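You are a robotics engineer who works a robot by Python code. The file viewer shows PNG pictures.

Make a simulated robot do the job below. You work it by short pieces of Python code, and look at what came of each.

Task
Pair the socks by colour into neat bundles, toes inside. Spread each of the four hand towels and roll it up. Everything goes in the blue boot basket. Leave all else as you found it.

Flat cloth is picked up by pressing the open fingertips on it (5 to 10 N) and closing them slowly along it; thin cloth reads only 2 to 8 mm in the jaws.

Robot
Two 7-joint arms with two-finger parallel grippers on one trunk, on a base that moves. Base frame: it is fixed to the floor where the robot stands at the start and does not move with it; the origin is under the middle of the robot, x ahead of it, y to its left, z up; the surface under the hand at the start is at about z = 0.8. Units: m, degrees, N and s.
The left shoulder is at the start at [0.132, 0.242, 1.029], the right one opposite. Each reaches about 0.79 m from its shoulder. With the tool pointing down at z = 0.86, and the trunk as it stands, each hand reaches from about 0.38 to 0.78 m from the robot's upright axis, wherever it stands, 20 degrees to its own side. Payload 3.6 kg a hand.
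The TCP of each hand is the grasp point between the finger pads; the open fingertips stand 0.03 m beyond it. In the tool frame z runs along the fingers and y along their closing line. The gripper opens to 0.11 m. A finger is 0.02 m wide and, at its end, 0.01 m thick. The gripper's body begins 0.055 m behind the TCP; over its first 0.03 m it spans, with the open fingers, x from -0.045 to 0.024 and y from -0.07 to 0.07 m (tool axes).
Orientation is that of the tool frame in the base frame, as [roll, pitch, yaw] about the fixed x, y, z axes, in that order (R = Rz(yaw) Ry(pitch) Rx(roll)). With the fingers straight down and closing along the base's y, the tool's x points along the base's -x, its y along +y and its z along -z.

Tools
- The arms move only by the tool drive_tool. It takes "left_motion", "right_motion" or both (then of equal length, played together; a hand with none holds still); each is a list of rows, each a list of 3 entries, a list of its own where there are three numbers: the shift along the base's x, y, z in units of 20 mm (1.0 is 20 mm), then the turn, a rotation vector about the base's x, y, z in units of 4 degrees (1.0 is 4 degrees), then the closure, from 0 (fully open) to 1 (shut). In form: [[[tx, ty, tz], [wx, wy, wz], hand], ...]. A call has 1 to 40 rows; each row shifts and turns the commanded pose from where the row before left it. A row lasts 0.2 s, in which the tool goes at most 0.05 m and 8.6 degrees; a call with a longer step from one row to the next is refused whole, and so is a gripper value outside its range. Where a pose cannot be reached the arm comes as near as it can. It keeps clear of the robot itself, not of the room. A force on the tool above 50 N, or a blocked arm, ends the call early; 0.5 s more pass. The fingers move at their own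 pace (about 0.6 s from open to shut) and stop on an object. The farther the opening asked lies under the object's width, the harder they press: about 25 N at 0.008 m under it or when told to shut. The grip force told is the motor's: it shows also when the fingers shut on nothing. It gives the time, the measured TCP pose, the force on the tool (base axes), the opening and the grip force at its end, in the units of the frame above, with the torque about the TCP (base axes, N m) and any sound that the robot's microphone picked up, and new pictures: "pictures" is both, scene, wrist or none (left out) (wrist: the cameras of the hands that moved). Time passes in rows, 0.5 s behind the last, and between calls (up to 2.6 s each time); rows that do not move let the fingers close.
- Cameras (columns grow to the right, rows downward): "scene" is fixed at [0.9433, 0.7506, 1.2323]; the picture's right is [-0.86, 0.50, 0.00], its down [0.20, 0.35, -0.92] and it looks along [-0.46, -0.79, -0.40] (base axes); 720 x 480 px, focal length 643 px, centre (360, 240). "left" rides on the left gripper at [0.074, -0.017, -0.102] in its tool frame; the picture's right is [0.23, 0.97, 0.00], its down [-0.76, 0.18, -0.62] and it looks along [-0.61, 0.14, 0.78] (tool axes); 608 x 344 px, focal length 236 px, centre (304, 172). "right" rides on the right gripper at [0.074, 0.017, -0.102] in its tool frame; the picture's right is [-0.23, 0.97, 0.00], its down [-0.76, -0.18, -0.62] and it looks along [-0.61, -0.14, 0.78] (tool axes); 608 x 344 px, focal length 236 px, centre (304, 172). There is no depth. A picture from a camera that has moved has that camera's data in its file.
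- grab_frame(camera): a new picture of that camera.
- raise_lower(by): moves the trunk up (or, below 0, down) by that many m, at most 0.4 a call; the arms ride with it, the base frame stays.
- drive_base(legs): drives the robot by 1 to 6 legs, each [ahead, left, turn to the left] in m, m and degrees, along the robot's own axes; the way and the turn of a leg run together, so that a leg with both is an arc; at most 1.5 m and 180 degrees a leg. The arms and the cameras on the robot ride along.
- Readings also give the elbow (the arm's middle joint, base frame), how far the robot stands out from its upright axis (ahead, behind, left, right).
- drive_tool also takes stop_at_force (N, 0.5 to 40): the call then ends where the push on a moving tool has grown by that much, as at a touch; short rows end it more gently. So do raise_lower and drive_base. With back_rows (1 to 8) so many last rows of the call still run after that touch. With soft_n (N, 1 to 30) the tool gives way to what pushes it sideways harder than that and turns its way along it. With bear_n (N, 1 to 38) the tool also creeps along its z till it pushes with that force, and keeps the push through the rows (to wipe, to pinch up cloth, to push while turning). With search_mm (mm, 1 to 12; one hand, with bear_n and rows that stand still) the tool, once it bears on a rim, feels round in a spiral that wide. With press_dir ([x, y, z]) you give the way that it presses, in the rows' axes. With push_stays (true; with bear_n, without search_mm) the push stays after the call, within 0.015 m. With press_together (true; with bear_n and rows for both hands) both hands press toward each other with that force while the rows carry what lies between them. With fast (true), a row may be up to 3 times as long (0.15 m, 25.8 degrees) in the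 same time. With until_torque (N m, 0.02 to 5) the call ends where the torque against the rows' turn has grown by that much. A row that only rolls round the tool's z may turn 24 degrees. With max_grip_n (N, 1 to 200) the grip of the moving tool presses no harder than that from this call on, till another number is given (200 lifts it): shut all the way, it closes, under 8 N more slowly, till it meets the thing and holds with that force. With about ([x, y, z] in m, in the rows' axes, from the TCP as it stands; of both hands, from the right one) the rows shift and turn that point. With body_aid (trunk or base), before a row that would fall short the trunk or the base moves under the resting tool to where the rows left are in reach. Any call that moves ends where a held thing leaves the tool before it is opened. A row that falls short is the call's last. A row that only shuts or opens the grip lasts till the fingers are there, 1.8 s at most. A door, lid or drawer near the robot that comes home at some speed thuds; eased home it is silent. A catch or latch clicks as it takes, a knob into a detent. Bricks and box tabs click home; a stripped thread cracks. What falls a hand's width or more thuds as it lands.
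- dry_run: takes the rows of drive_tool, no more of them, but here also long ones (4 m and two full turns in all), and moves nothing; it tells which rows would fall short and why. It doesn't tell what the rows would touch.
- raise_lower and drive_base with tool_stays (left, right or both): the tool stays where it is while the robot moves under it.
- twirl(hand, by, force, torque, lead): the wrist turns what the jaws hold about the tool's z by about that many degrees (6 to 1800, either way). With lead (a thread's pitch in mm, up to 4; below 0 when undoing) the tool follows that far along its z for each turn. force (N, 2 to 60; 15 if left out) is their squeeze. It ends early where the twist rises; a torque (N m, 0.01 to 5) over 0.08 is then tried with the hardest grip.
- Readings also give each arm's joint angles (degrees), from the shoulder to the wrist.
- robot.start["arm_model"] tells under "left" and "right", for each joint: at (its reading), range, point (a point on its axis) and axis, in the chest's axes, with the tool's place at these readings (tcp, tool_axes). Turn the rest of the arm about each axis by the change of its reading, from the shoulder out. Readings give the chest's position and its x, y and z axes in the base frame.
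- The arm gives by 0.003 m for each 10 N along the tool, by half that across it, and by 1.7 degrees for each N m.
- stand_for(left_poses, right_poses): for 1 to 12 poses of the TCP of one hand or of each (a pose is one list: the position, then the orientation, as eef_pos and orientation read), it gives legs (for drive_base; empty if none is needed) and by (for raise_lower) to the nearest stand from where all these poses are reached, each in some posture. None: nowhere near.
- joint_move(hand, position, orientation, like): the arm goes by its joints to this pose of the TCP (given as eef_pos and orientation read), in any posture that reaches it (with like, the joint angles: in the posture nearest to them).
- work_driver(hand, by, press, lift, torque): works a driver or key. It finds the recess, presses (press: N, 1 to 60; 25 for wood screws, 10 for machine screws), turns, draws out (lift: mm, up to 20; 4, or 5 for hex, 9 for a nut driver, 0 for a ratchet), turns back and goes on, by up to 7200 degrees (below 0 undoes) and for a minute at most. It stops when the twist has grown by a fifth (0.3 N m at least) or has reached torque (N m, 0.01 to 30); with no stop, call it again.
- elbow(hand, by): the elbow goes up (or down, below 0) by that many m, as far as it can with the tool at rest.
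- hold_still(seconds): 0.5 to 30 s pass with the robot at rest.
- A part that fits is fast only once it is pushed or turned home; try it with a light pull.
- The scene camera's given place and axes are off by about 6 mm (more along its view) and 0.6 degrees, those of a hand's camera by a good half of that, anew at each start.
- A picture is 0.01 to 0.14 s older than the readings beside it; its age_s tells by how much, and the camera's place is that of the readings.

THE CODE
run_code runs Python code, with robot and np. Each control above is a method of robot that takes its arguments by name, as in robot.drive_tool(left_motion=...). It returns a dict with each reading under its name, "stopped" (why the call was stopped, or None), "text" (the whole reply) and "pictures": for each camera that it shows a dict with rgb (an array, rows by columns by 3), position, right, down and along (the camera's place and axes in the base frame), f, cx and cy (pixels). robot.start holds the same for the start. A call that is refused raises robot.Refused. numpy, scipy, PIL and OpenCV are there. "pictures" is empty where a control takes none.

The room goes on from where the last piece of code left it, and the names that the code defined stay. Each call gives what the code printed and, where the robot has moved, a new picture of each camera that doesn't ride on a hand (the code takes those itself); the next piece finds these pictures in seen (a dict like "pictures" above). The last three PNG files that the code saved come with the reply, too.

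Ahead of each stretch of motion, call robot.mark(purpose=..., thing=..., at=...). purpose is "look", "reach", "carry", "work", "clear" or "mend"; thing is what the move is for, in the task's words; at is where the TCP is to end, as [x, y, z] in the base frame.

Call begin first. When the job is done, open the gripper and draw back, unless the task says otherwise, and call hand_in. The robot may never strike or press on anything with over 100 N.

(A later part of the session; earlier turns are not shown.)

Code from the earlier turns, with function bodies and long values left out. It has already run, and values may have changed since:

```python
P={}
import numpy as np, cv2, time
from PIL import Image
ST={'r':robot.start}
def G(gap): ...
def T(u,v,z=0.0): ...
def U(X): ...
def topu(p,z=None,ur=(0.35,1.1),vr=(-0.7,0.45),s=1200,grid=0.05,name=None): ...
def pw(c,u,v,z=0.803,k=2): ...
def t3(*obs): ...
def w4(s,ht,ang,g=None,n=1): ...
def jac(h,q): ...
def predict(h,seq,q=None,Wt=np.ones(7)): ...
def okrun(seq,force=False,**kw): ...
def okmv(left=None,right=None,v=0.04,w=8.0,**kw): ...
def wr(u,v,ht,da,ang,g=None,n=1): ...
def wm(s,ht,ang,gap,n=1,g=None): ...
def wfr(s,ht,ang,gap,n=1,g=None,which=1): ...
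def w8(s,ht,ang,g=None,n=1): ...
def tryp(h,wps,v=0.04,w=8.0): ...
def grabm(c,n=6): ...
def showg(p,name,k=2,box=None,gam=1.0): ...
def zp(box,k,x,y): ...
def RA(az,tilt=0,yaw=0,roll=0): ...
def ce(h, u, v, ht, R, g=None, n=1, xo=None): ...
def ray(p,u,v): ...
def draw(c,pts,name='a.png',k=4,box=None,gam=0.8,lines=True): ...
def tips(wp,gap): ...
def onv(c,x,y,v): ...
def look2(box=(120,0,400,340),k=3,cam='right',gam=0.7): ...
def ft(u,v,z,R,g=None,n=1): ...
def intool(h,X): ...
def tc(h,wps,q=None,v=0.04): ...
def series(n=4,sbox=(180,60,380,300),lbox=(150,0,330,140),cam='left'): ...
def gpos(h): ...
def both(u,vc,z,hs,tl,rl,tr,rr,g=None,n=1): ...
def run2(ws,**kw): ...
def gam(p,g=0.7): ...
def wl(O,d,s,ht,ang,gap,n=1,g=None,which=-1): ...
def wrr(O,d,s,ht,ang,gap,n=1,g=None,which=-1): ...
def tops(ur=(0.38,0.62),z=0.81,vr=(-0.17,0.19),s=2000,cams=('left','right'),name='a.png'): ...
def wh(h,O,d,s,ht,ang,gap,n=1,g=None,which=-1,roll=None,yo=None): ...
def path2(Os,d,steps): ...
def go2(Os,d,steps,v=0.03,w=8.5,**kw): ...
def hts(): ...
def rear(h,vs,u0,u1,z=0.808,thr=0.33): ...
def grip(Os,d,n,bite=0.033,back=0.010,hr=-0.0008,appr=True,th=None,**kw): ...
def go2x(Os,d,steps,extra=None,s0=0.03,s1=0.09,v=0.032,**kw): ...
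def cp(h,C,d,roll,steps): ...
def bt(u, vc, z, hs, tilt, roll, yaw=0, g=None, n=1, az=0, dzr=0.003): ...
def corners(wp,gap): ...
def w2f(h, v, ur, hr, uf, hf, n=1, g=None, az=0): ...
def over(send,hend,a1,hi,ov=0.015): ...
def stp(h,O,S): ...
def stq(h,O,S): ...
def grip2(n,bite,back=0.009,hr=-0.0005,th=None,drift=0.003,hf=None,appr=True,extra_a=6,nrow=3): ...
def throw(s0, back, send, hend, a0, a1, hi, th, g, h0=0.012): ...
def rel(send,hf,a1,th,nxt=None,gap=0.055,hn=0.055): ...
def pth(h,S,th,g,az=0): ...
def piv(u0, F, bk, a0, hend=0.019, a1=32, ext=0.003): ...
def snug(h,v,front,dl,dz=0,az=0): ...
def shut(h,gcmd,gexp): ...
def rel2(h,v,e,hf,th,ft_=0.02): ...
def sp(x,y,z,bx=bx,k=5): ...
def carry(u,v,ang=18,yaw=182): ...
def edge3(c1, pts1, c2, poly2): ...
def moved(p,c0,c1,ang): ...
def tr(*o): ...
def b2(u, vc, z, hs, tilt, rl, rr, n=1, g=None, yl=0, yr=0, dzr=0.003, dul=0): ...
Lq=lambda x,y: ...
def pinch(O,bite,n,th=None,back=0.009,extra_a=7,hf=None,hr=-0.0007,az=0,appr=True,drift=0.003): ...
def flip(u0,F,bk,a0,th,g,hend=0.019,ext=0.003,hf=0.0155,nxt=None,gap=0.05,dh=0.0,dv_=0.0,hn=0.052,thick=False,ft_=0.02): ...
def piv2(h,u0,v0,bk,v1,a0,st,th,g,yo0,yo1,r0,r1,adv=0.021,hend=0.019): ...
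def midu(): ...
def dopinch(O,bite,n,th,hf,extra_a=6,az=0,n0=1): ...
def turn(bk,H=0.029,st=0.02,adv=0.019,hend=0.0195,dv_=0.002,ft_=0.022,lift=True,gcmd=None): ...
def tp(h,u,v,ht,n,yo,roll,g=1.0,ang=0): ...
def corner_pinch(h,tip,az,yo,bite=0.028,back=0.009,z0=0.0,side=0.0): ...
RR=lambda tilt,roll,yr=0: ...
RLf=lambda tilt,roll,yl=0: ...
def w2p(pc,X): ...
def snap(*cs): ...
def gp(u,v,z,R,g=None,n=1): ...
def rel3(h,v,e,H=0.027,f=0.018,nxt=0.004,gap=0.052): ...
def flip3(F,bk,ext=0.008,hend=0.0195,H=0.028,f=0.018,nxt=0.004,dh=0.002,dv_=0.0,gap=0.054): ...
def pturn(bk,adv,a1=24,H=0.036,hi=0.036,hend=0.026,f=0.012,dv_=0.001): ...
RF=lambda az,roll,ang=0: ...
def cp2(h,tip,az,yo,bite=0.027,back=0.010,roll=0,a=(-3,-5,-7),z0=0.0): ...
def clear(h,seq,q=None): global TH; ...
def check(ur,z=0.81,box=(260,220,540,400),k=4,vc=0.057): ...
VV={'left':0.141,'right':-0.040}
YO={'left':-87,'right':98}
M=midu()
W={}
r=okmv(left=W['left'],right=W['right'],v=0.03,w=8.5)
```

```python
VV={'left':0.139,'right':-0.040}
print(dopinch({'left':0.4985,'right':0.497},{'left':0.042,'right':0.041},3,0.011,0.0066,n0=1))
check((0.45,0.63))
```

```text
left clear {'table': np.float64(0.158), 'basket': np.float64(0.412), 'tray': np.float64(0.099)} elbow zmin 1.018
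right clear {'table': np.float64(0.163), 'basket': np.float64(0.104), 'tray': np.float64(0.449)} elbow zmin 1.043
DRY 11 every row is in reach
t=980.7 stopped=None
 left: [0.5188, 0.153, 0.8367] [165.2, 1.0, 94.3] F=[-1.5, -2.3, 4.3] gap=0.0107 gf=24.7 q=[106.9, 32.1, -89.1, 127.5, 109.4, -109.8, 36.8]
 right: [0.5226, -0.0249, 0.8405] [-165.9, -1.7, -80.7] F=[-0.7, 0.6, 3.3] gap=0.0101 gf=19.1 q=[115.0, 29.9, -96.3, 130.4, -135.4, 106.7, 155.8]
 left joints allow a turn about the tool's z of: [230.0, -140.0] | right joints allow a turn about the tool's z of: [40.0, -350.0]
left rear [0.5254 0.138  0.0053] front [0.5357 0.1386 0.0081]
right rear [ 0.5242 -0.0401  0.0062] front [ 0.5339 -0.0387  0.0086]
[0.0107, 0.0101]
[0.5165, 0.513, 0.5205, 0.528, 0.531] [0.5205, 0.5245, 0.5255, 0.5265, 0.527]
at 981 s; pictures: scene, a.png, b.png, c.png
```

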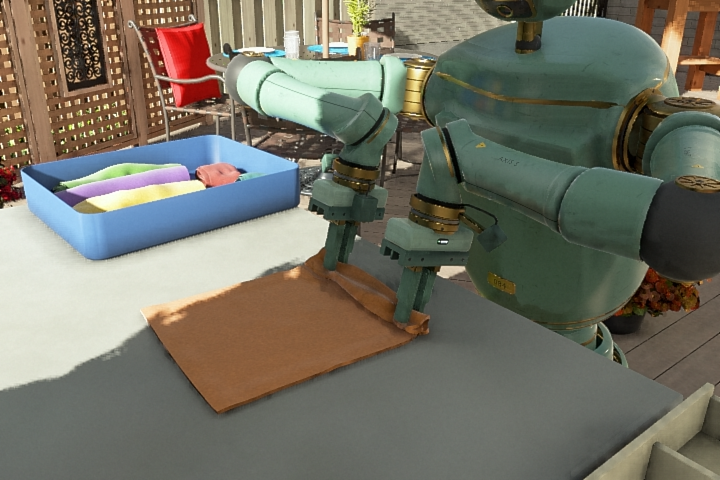

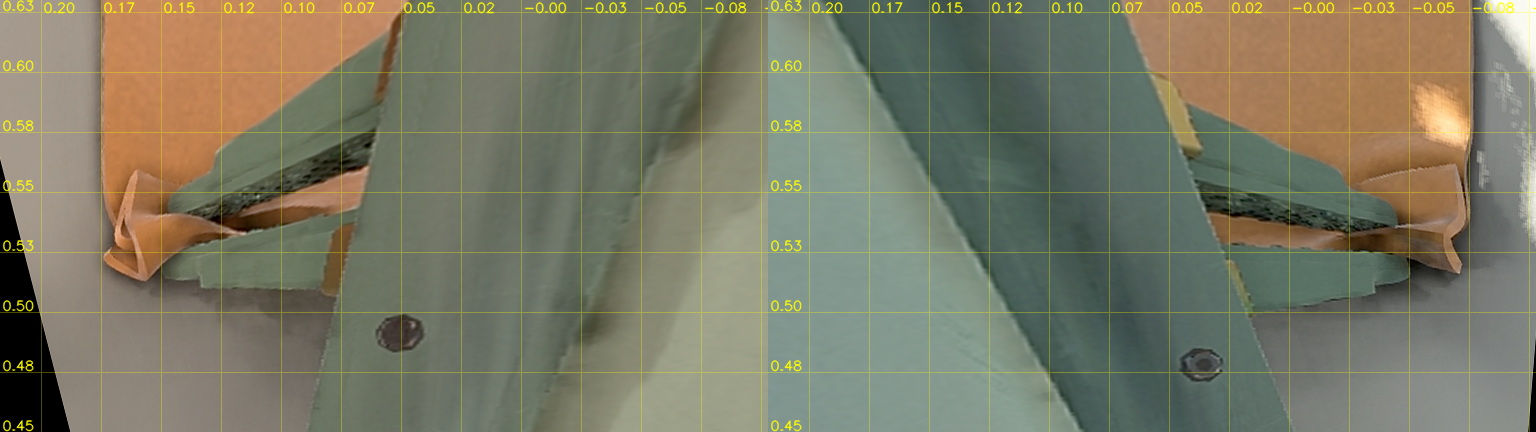

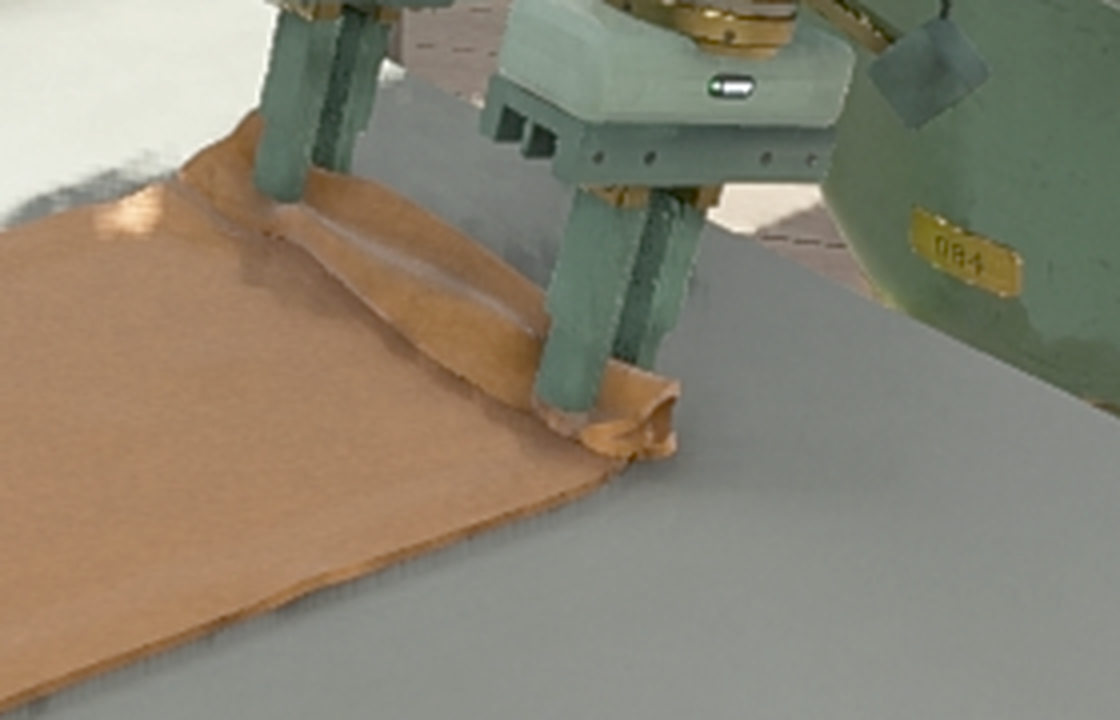

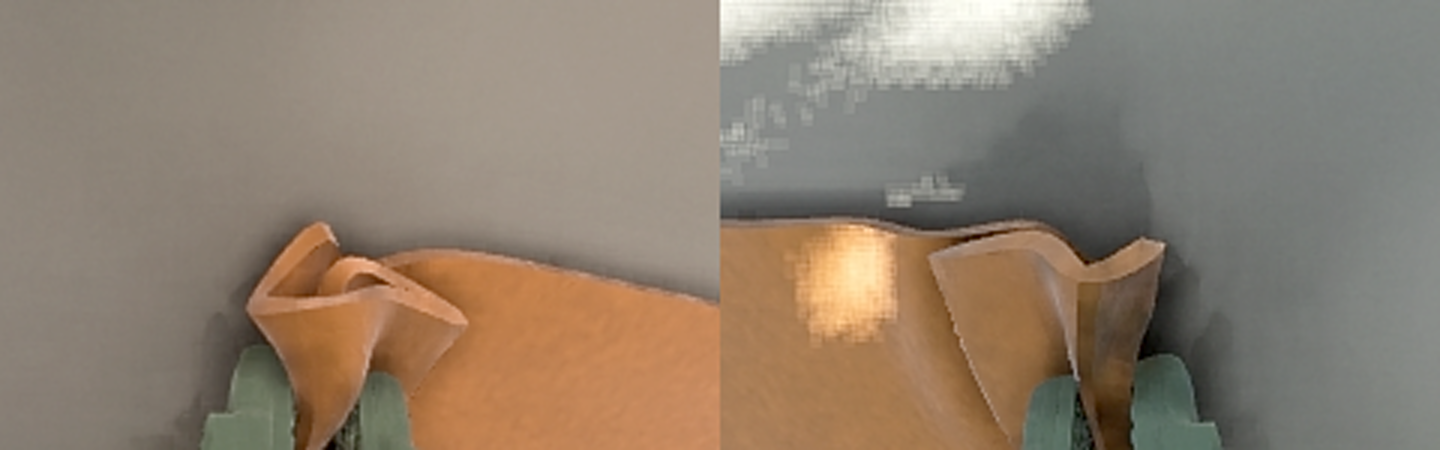

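```python
r=flip3({'left':0.556,'right':0.555},0.03,ext=0.002,f=0.014,dv_={'left':0.001,'right':-0.001})
if r: check((0.46,0.64))
```

```text
left clear {'table': np.float64(0.147), 'basket': np.float64(0.392), 'tray': np.float64(0.104)} elbow zmin 1.018
right clear {'table': np.float64(0.15), 'basket': np.float64(0.09), 'tray': np.float64(0.453)} elbow zmin 1.025
DRY 21 every row is in reach
t=985.7 stopped=None
 left: [0.5231, 0.1546, 0.8853] [168.1, 0.5, 94.7] F=[0.0, 0.0, 0.0] gap=0.0525 gf=0.1 q=[108.6, 31.1, -80.4, 123.9, 124.3, -120.1, 39.1]
 right: [0.5264, -0.0257, 0.8882] [-167.9, -1.5, -80.4] F=[-0.6, -0.4, 0.7] gap=0.0525 gf=0.0 q=[119.9, 30.8, -90.9, 128.0, -127.0, 110.3, 149.9]
 left joints allow a turn about the tool's z of: [240.0, -180.0] | right joints allow a turn about the tool's z of: [50.0, -330.0]
[0.4725, 0.4725, 0.4725, 0.473, 0.473] [0.476, 0.4765, 0.4765, 0.475, 0.475]
at 986 s; pictures: scene, a.png, b.png, c.png
```

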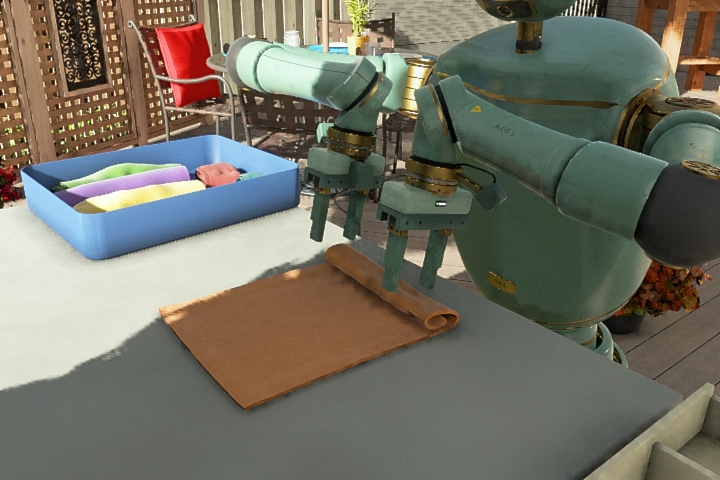

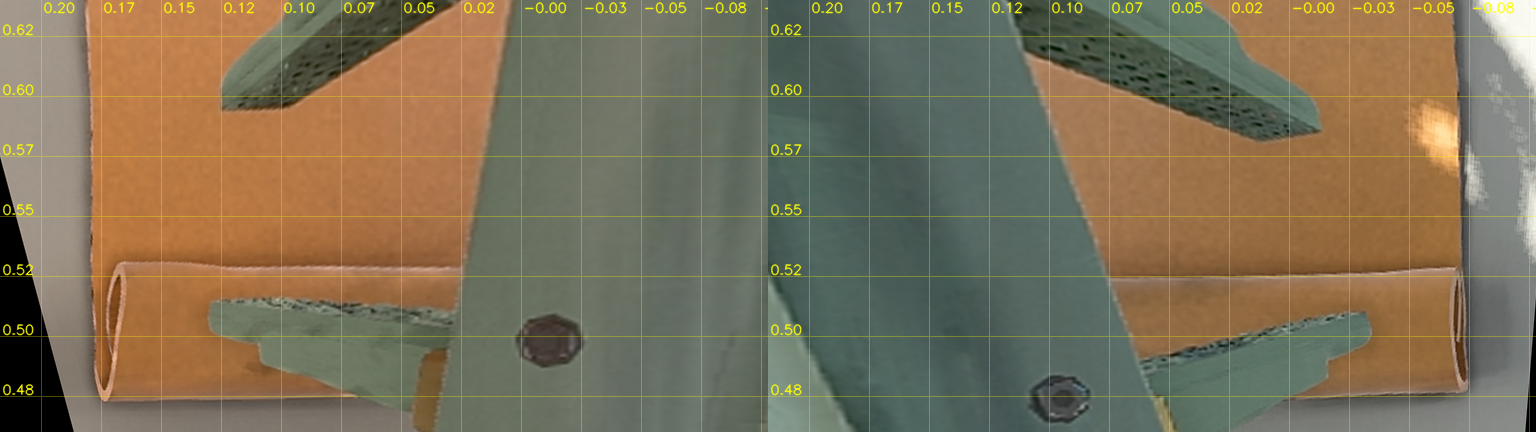

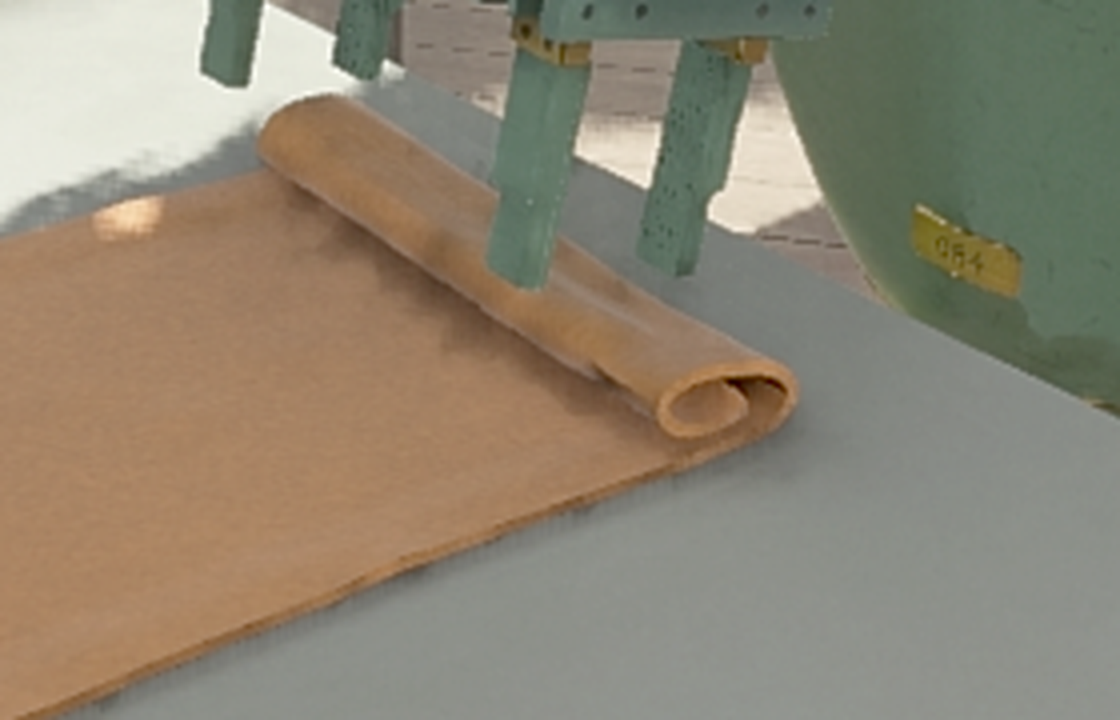

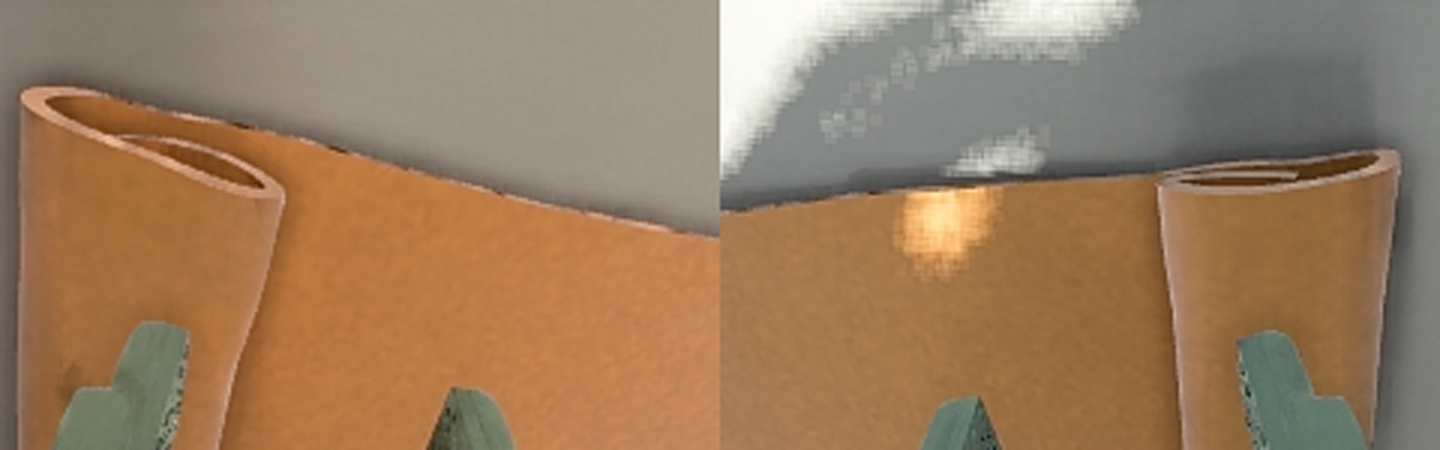

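```python
import inspect
check((0.42,0.62))
print(ST['r']['text'])
```

```text
[0.4725, 0.4725, 0.4725, 0.473, 0.473] [0.4765, 0.4765, 0.4765, 0.476, 0.475]
clock: 985.7
left_eef_pos: [0.5231, 0.1546, 0.8853]
left_orientation: [168.1, 0.5, 94.7]
left_wrist_force: [0.0, 0.0, 0.0]
left_torque: [-0.01, -0.04, -0.01]
left_finger_gap: 0.0525
left_grip_force: 0.1
left_joint angles: [108.6, 31.1, -80.4, 123.9, 124.3, -120.1, 39.1]
left_elbow: [0.429, 0.4341, 1.0301]
right_eef_pos: [0.5264, -0.0257, 0.8882]
right_orientation: [-167.9, -1.5, -80.4]
right_wrist_force: [-0.6, -0.4, 0.7]
right_torque: [0.05, -0.06, 0.04]
right_finger_gap: 0.0525
right_grip_force: 0.0
right_joint angles: [119.9, 30.8, -90.9, 128.0, -127.0, 110.3, 149.9]
right_elbow: [0.5331, -0.3131, 1.08]
left joints allow a turn about the tool's z of: [240.0, -180.0]
right joints allow a turn about the tool's z of: [50.0, -330.0]
trunk travel left (down, up): [-0.145, 0.618]
robot x, y, heading: [0.072, 0.001, 8.2]
stands out: [0.51, 0.32, 0.45, 0.44]
chest position: [0.1865, 0.0171, 1.0309]
chest axes: [[0.9374, 0.1357, -0.3208], [-0.1433, 0.9897, 0.0], [0.3175, 0.046, 0.9471]]
at 986 s; pictures: a.png, b.png, c.png
```

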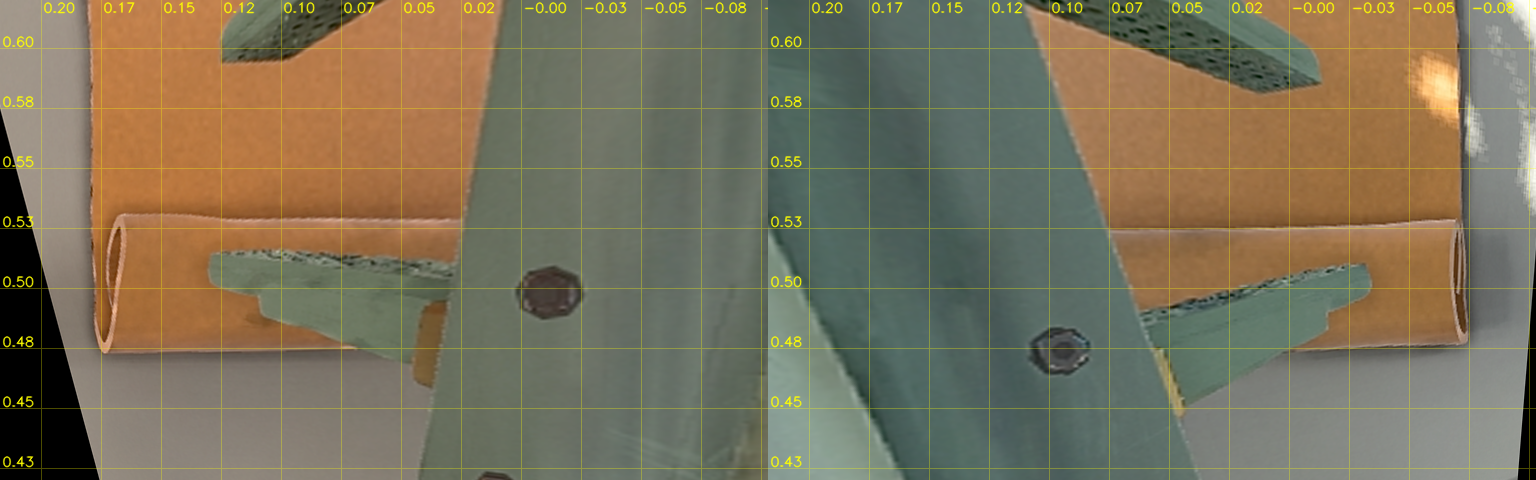

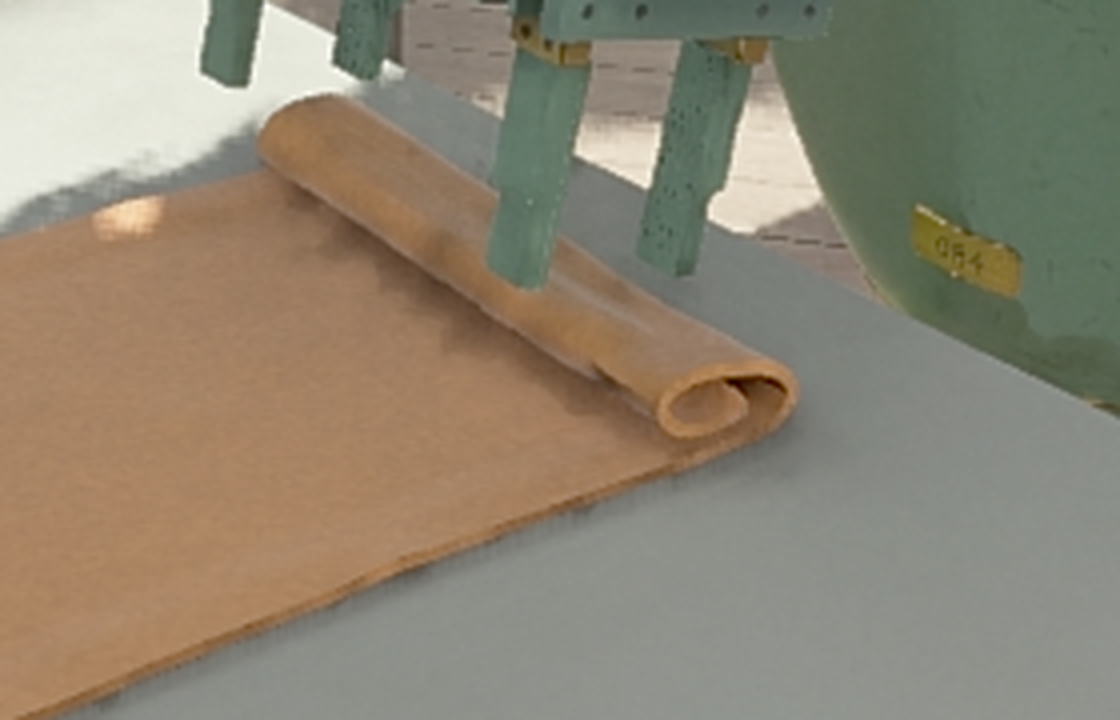

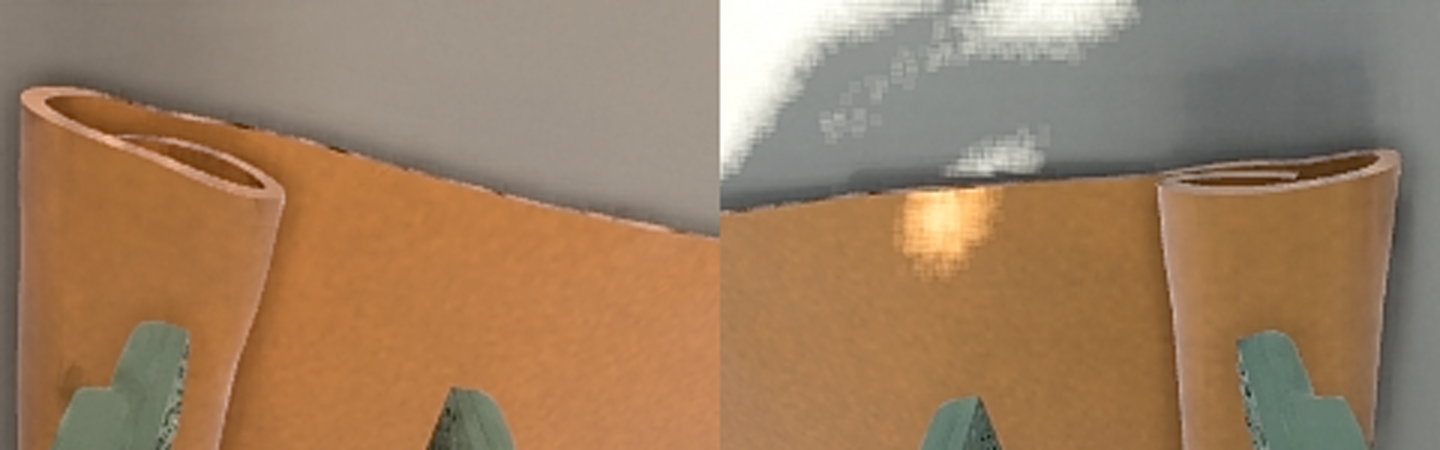

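```python
robot.mark(purpose='work',thing='orange hand towel (roll it up)',at=list(map(float,T(0.50,0.139,0.83))))
g=dopinch({'left':0.473,'right':0.476},0.040,4,0.015,0.0103,n0=2)
print(g, midu())
for c in ['scene','left','right']: P[c]=grabm(c,2)
showg(P['scene'],'b.png',4,(260,220,540,400),0.65)
a=P['left']['rgb'][:200,150:450]; b=P['right']['rgb'][:200,150:450]
Image.fromarray(cv2.resize((255*(np.hstack([a,b])/255.)**0.7).astype('u1'),None,fx=2.5,fy=2.5,interpolation=cv2.INTER_CUBIC)).save('c.png')
```

```text
left clear {'table': np.float64(0.134), 'basket': np.float64(0.417), 'tray': np.float64(0.074)} elbow zmin 0.994
right clear {'table': np.float64(0.16), 'basket': np.float64(0.111), 'tray': np.float64(0.444)} elbow zmin 1.051
DRY 12 every row is in reach
t=989.6 stopped=None
 left: [0.4876, 0.1523, 0.8386] [160.9, 0.6, 94.4] F=[-1.3, 0.2, 4.1] gap=0.0097 gf=11.8 q=[103.5, 32.1, -86.5, 136.3, 108.6, -118.5, 48.7]
 right: [0.4973, -0.0266, 0.8418] [-161.6, -2.6, -80.9] F=[-0.6, -0.3, 1.8] gap=0.0118 gf=15.0 q=[117.0, 27.3, -98.1, 137.0, -140.1, 109.6, 163.6]
 left joints allow a turn about the tool's z of: [240.0, -130.0] | right joints allow a turn about the tool's z of: [30.0, -360.0]
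left rear [0.4969 0.1386 0.0077] front [0.5061 0.139  0.0108]
right rear [ 0.5004 -0.0413  0.0075] front [ 0.5115 -0.0397  0.0112]
[0.0097, 0.0118] {'left': (np.float64(0.5014816765390157), np.float64(0.13880906042881902), np.float64(-19.10599204247472), 0.0097), 'right': (np.float64(0.5059204035899589), np.float64(-0.040519314145322095), np.float64(-18.576304114195107), 0.0118)}
at 990 s; pictures: scene, b.png, c.png
```

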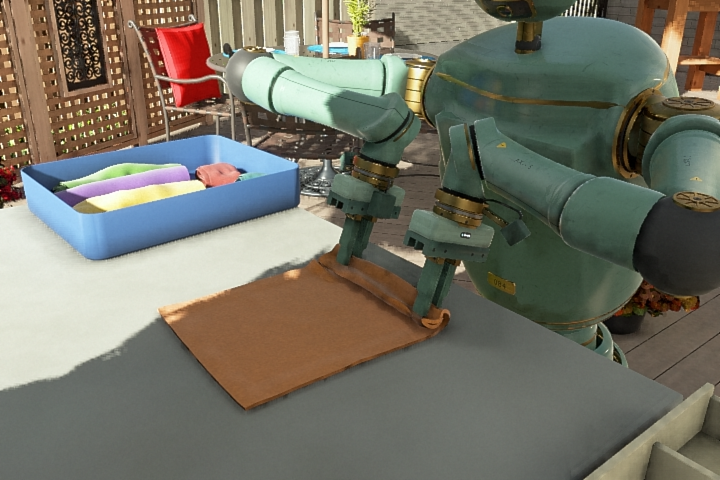

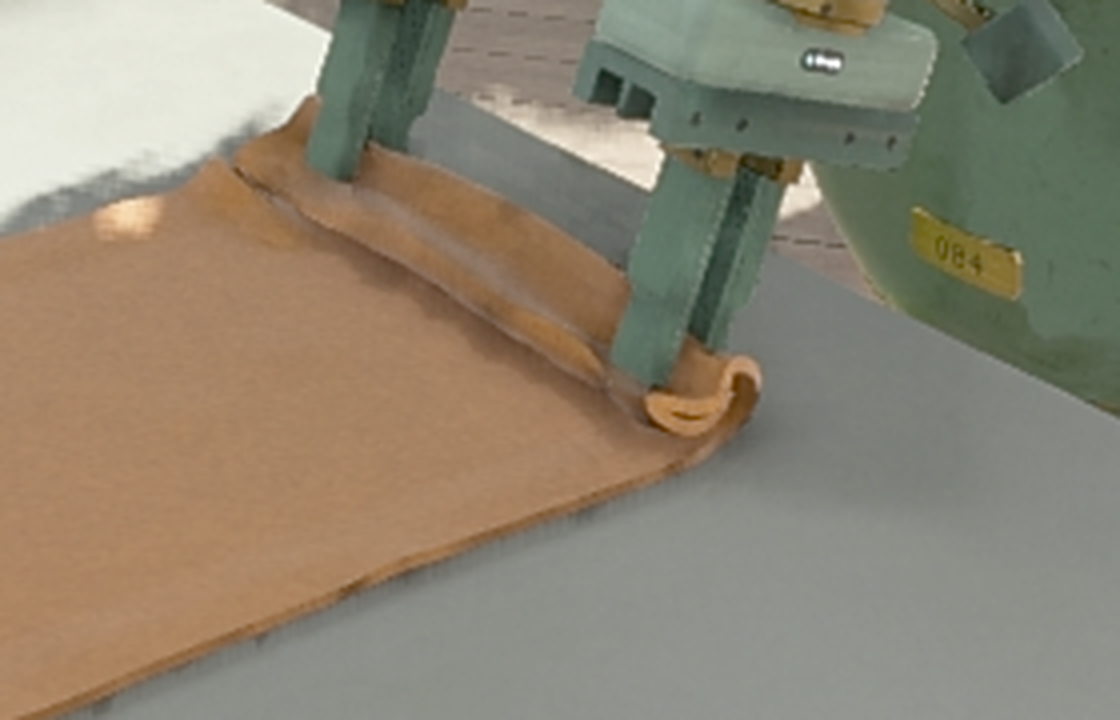

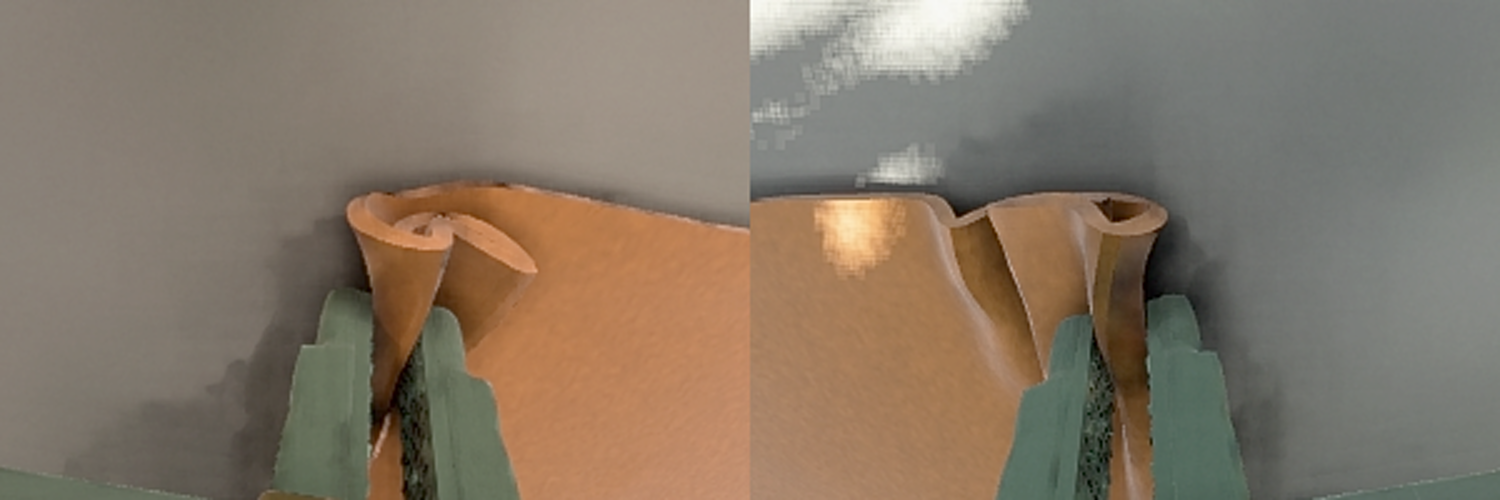

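```python
robot.mark(purpose='work',thing='orange hand towel (roll it up)',at=list(map(float,T(0.52,0.139,0.86))))
r=flip3({'left':0.528,'right':0.532},0.020,ext=0.007,f=0.019,dv_=0.001)
check((0.42,0.62))
```

```text
left clear {'table': np.float64(0.146), 'basket': np.float64(0.391), 'tray': np.float64(0.087)} elbow zmin 1.006
right clear {'table': np.float64(0.15), 'basket': np.float64(0.089), 'tray': np.float64(0.449)} elbow zmin 1.024
DRY 21 every row is in reach
t=994.6 stopped=None
 left: [0.5093, 0.1544, 0.8855] [168.1, 0.9, 94.5] F=[-0.2, 0.0, -0.3] gap=0.0548 gf=0.0 q=[109.3, 31.9, -81.1, 126.9, 124.3, -118.9, 40.7]
 right: [0.5174, -0.0251, 0.8885] [-167.8, -1.7, -80.9] F=[-0.2, -0.5, 0.7] gap=0.055 gf=0.1 q=[120.1, 30.1, -90.8, 129.3, -127.1, 110.9, 151.9]
 left joints allow a turn about the tool's z of: [240.0, -180.0] | right joints allow a turn about the tool's z of: [50.0, -330.0]
[0.4865, 0.4875, 0.4885, 0.4895, 0.499] [0.5015, 0.502, 0.503, 0.501, 0.4995]
at 995 s; pictures: scene, a.png, b.png, c.png
```

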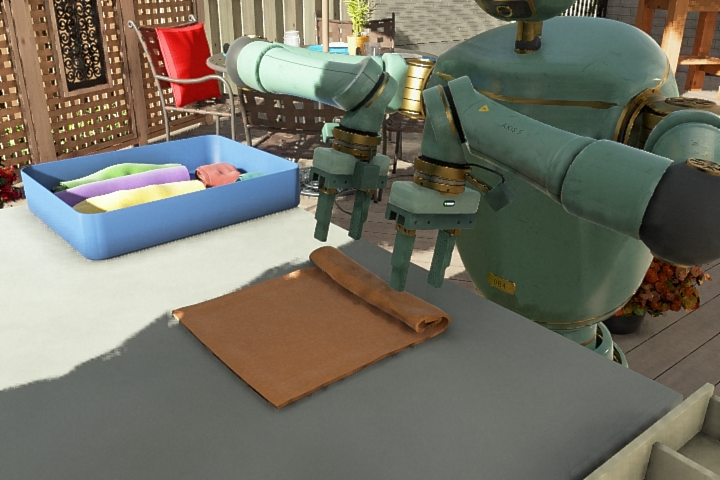

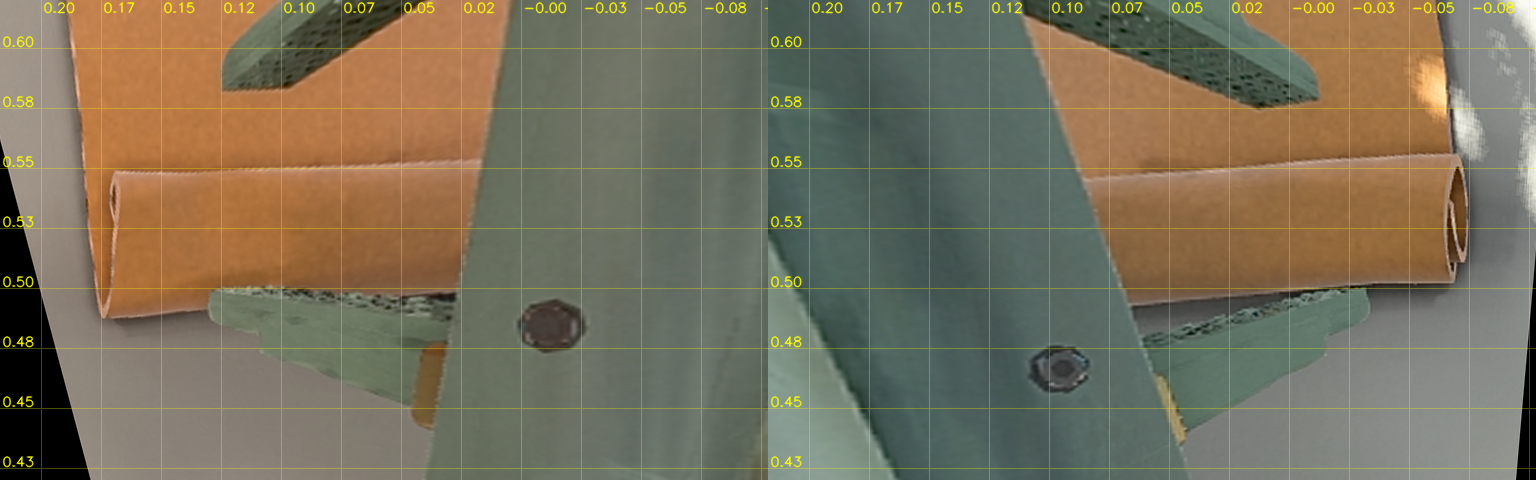

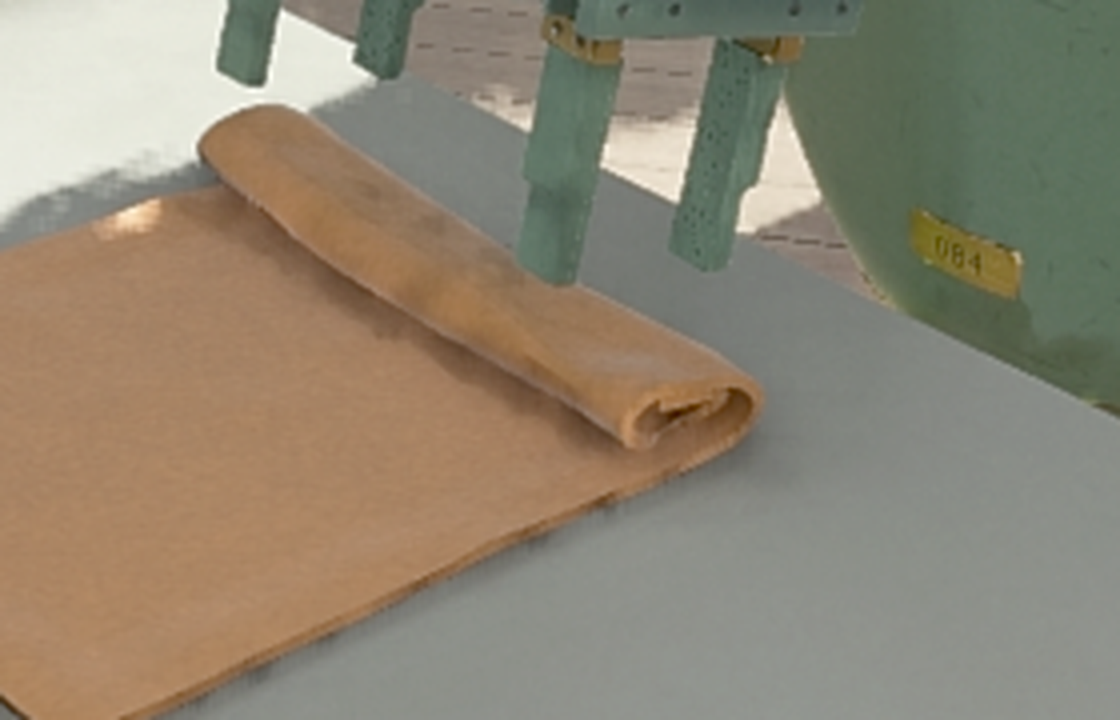

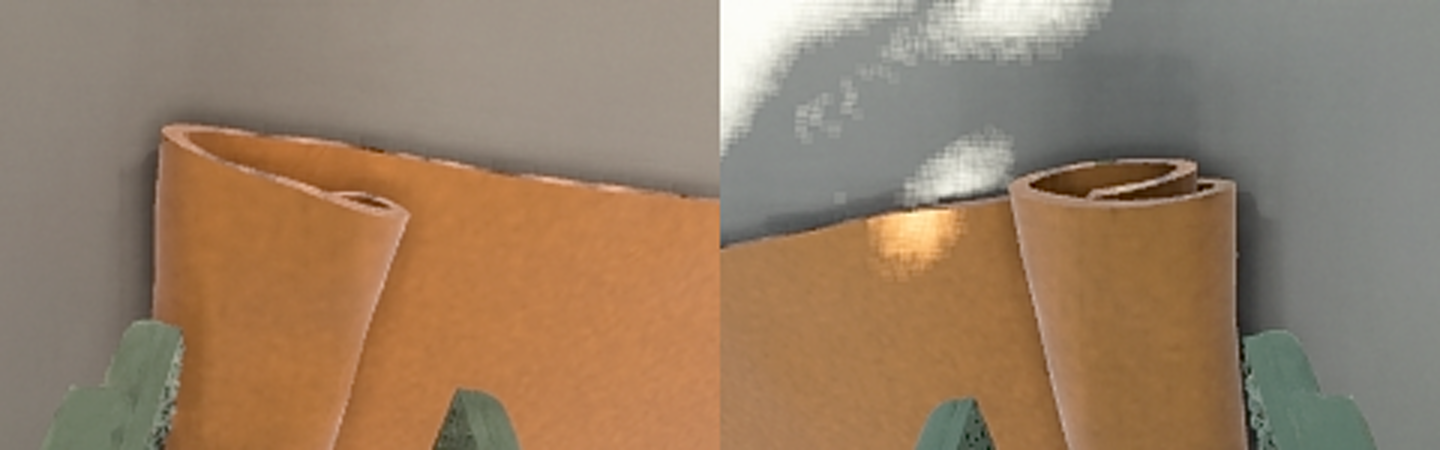

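```python
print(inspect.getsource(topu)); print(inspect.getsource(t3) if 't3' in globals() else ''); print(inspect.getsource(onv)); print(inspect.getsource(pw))
TH=7.1
tops((0.44,0.80),0.803,(-0.17,0.17),2000,cams=('left','right'),name='a.png')
tops((0.44,0.80),0.803,(-0.20,0.20),2000,cams=('scene',),name='b.png')
print(midu())
```

```text
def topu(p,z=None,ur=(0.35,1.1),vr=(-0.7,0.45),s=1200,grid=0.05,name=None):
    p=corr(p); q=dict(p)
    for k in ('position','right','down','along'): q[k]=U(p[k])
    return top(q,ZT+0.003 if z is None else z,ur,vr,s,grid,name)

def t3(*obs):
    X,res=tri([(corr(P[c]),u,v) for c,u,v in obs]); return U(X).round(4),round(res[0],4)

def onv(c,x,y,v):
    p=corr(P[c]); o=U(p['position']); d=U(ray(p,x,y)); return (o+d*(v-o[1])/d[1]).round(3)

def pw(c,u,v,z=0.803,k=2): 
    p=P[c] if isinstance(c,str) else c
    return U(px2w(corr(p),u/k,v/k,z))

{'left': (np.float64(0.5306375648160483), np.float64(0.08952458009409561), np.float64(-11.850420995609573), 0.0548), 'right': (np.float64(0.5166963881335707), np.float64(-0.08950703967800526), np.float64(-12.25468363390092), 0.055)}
at 995 s; pictures: a.png, b.png
```

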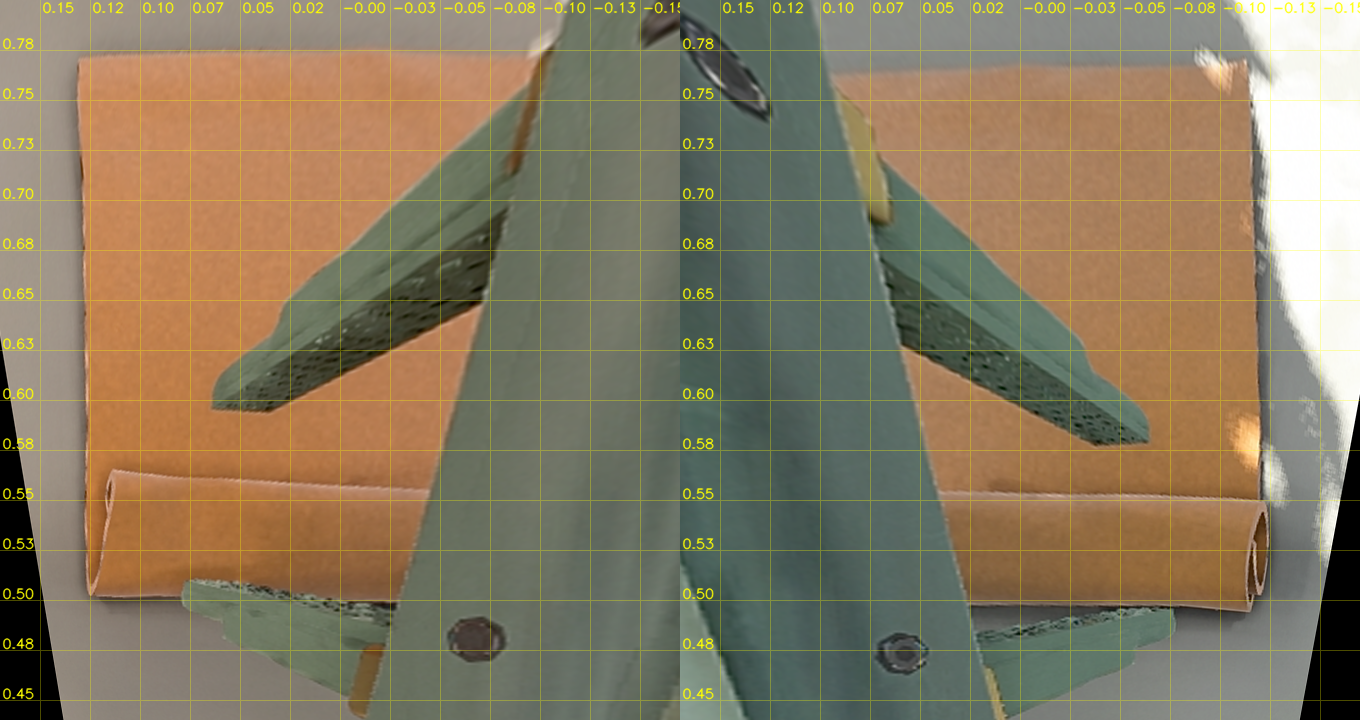

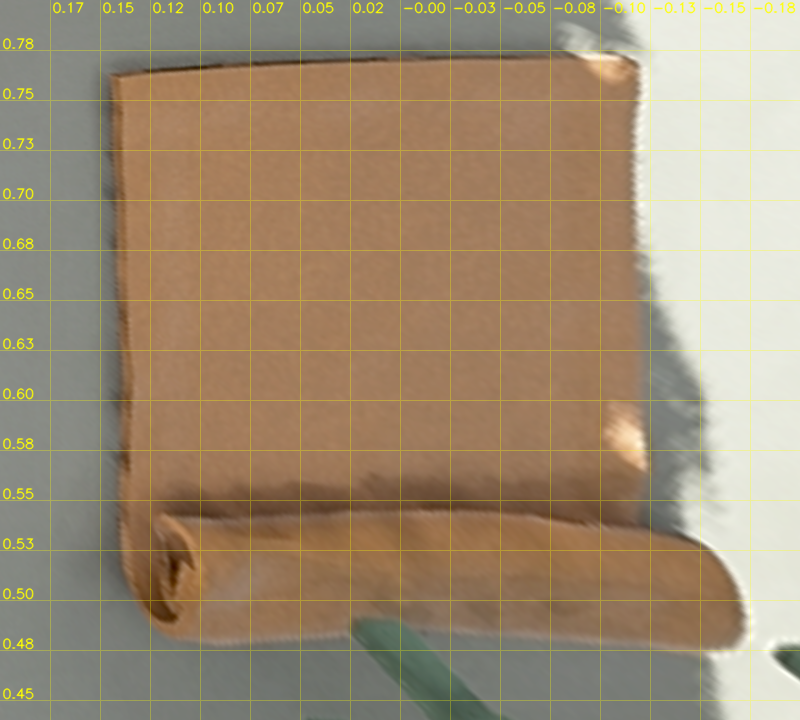

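```python
TH=8.6
VV={'left':0.076,'right':-0.100}
vs=np.array([0.11,0.10,0.09,0.08])
print(rear('left',vs,0.45,0.6),rear('right',-vs-0.02,0.45,0.6))
robot.mark(purpose='work',thing='orange hand towel (roll it up)',at=list(map(float,T(0.53,0.076,0.83))))
g=dopinch({'left':0.503,'right':0.4935},{'left':0.044,'right':0.041},4,0.015,0.0108,n0=2)
print(g, midu())
for c in ['scene','left','right']: P[c]=grabm(c,2)
showg(P['scene'],'b.png',4,(260,220,540,400),0.65)
a=P['left']['rgb'][:200,150:450]; b=P['right']['rgb'][:200,150:450]
Image.fromarray(cv2.resize((255*(np.hstack([a,b])/255.)**0.7).astype('u1'),None,fx=2.5,fy=2.5,interpolation=cv2.INTER_CUBIC)).save('c.png')
```

```text
[np.float64(0.504), np.float64(0.503), np.float64(0.5025), np.float64(0.503)] [np.float64(0.4975), np.float64(0.491), np.float64(0.4935), np.float64(0.4935)]
left clear {'table': np.float64(0.143), 'basket': np.float64(0.408), 'tray': np.float64(0.085)} elbow zmin 1.003
right clear {'table': np.float64(0.16), 'basket': np.float64(0.111), 'tray': np.float64(0.451)} elbow zmin 1.052
DRY 12 every row is in reach
t=997.8 stopped=None
 left: [0.5096, 0.1535, 0.8382] [161.2, 0.9, 101.3] F=[-0.9, -1.6, 2.2] gap=0.0132 gf=19.3 q=[104.7, 30.9, -87.9, 131.1, 108.6, -117.5, 51.6]
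 right: [0.5238, -0.0213, 0.8419] [-160.9, -2.5, -73.6] F=[-0.5, 1.0, 1.6] gap=0.0155 gf=19.6 q=[116.6, 29.8, -98.7, 133.3, -139.6, 104.1, 153.6]
 left joints allow a turn about the tool's z of: [240.0, -120.0] | right joints allow a turn about the tool's z of: [40.0, -360.0]
left rear [0.5303 0.0753 0.0067] front [0.5427 0.0759 0.0109]
right rear [ 0.5174 -0.1004  0.007 ] front [ 0.5319 -0.0982  0.0121]
[0.0132, 0.0155] {'left': (np.float64(0.5365021784276942), np.float64(0.07558073285922871), np.float64(-18.820743319722077), 0.0132), 'right': (np.float64(0.5246190204915032), np.float64(-0.09927996896613386), np.float64(-19.255815456192334), 0.0155)}
at 998 s; pictures: scene, b.png, c.png
```

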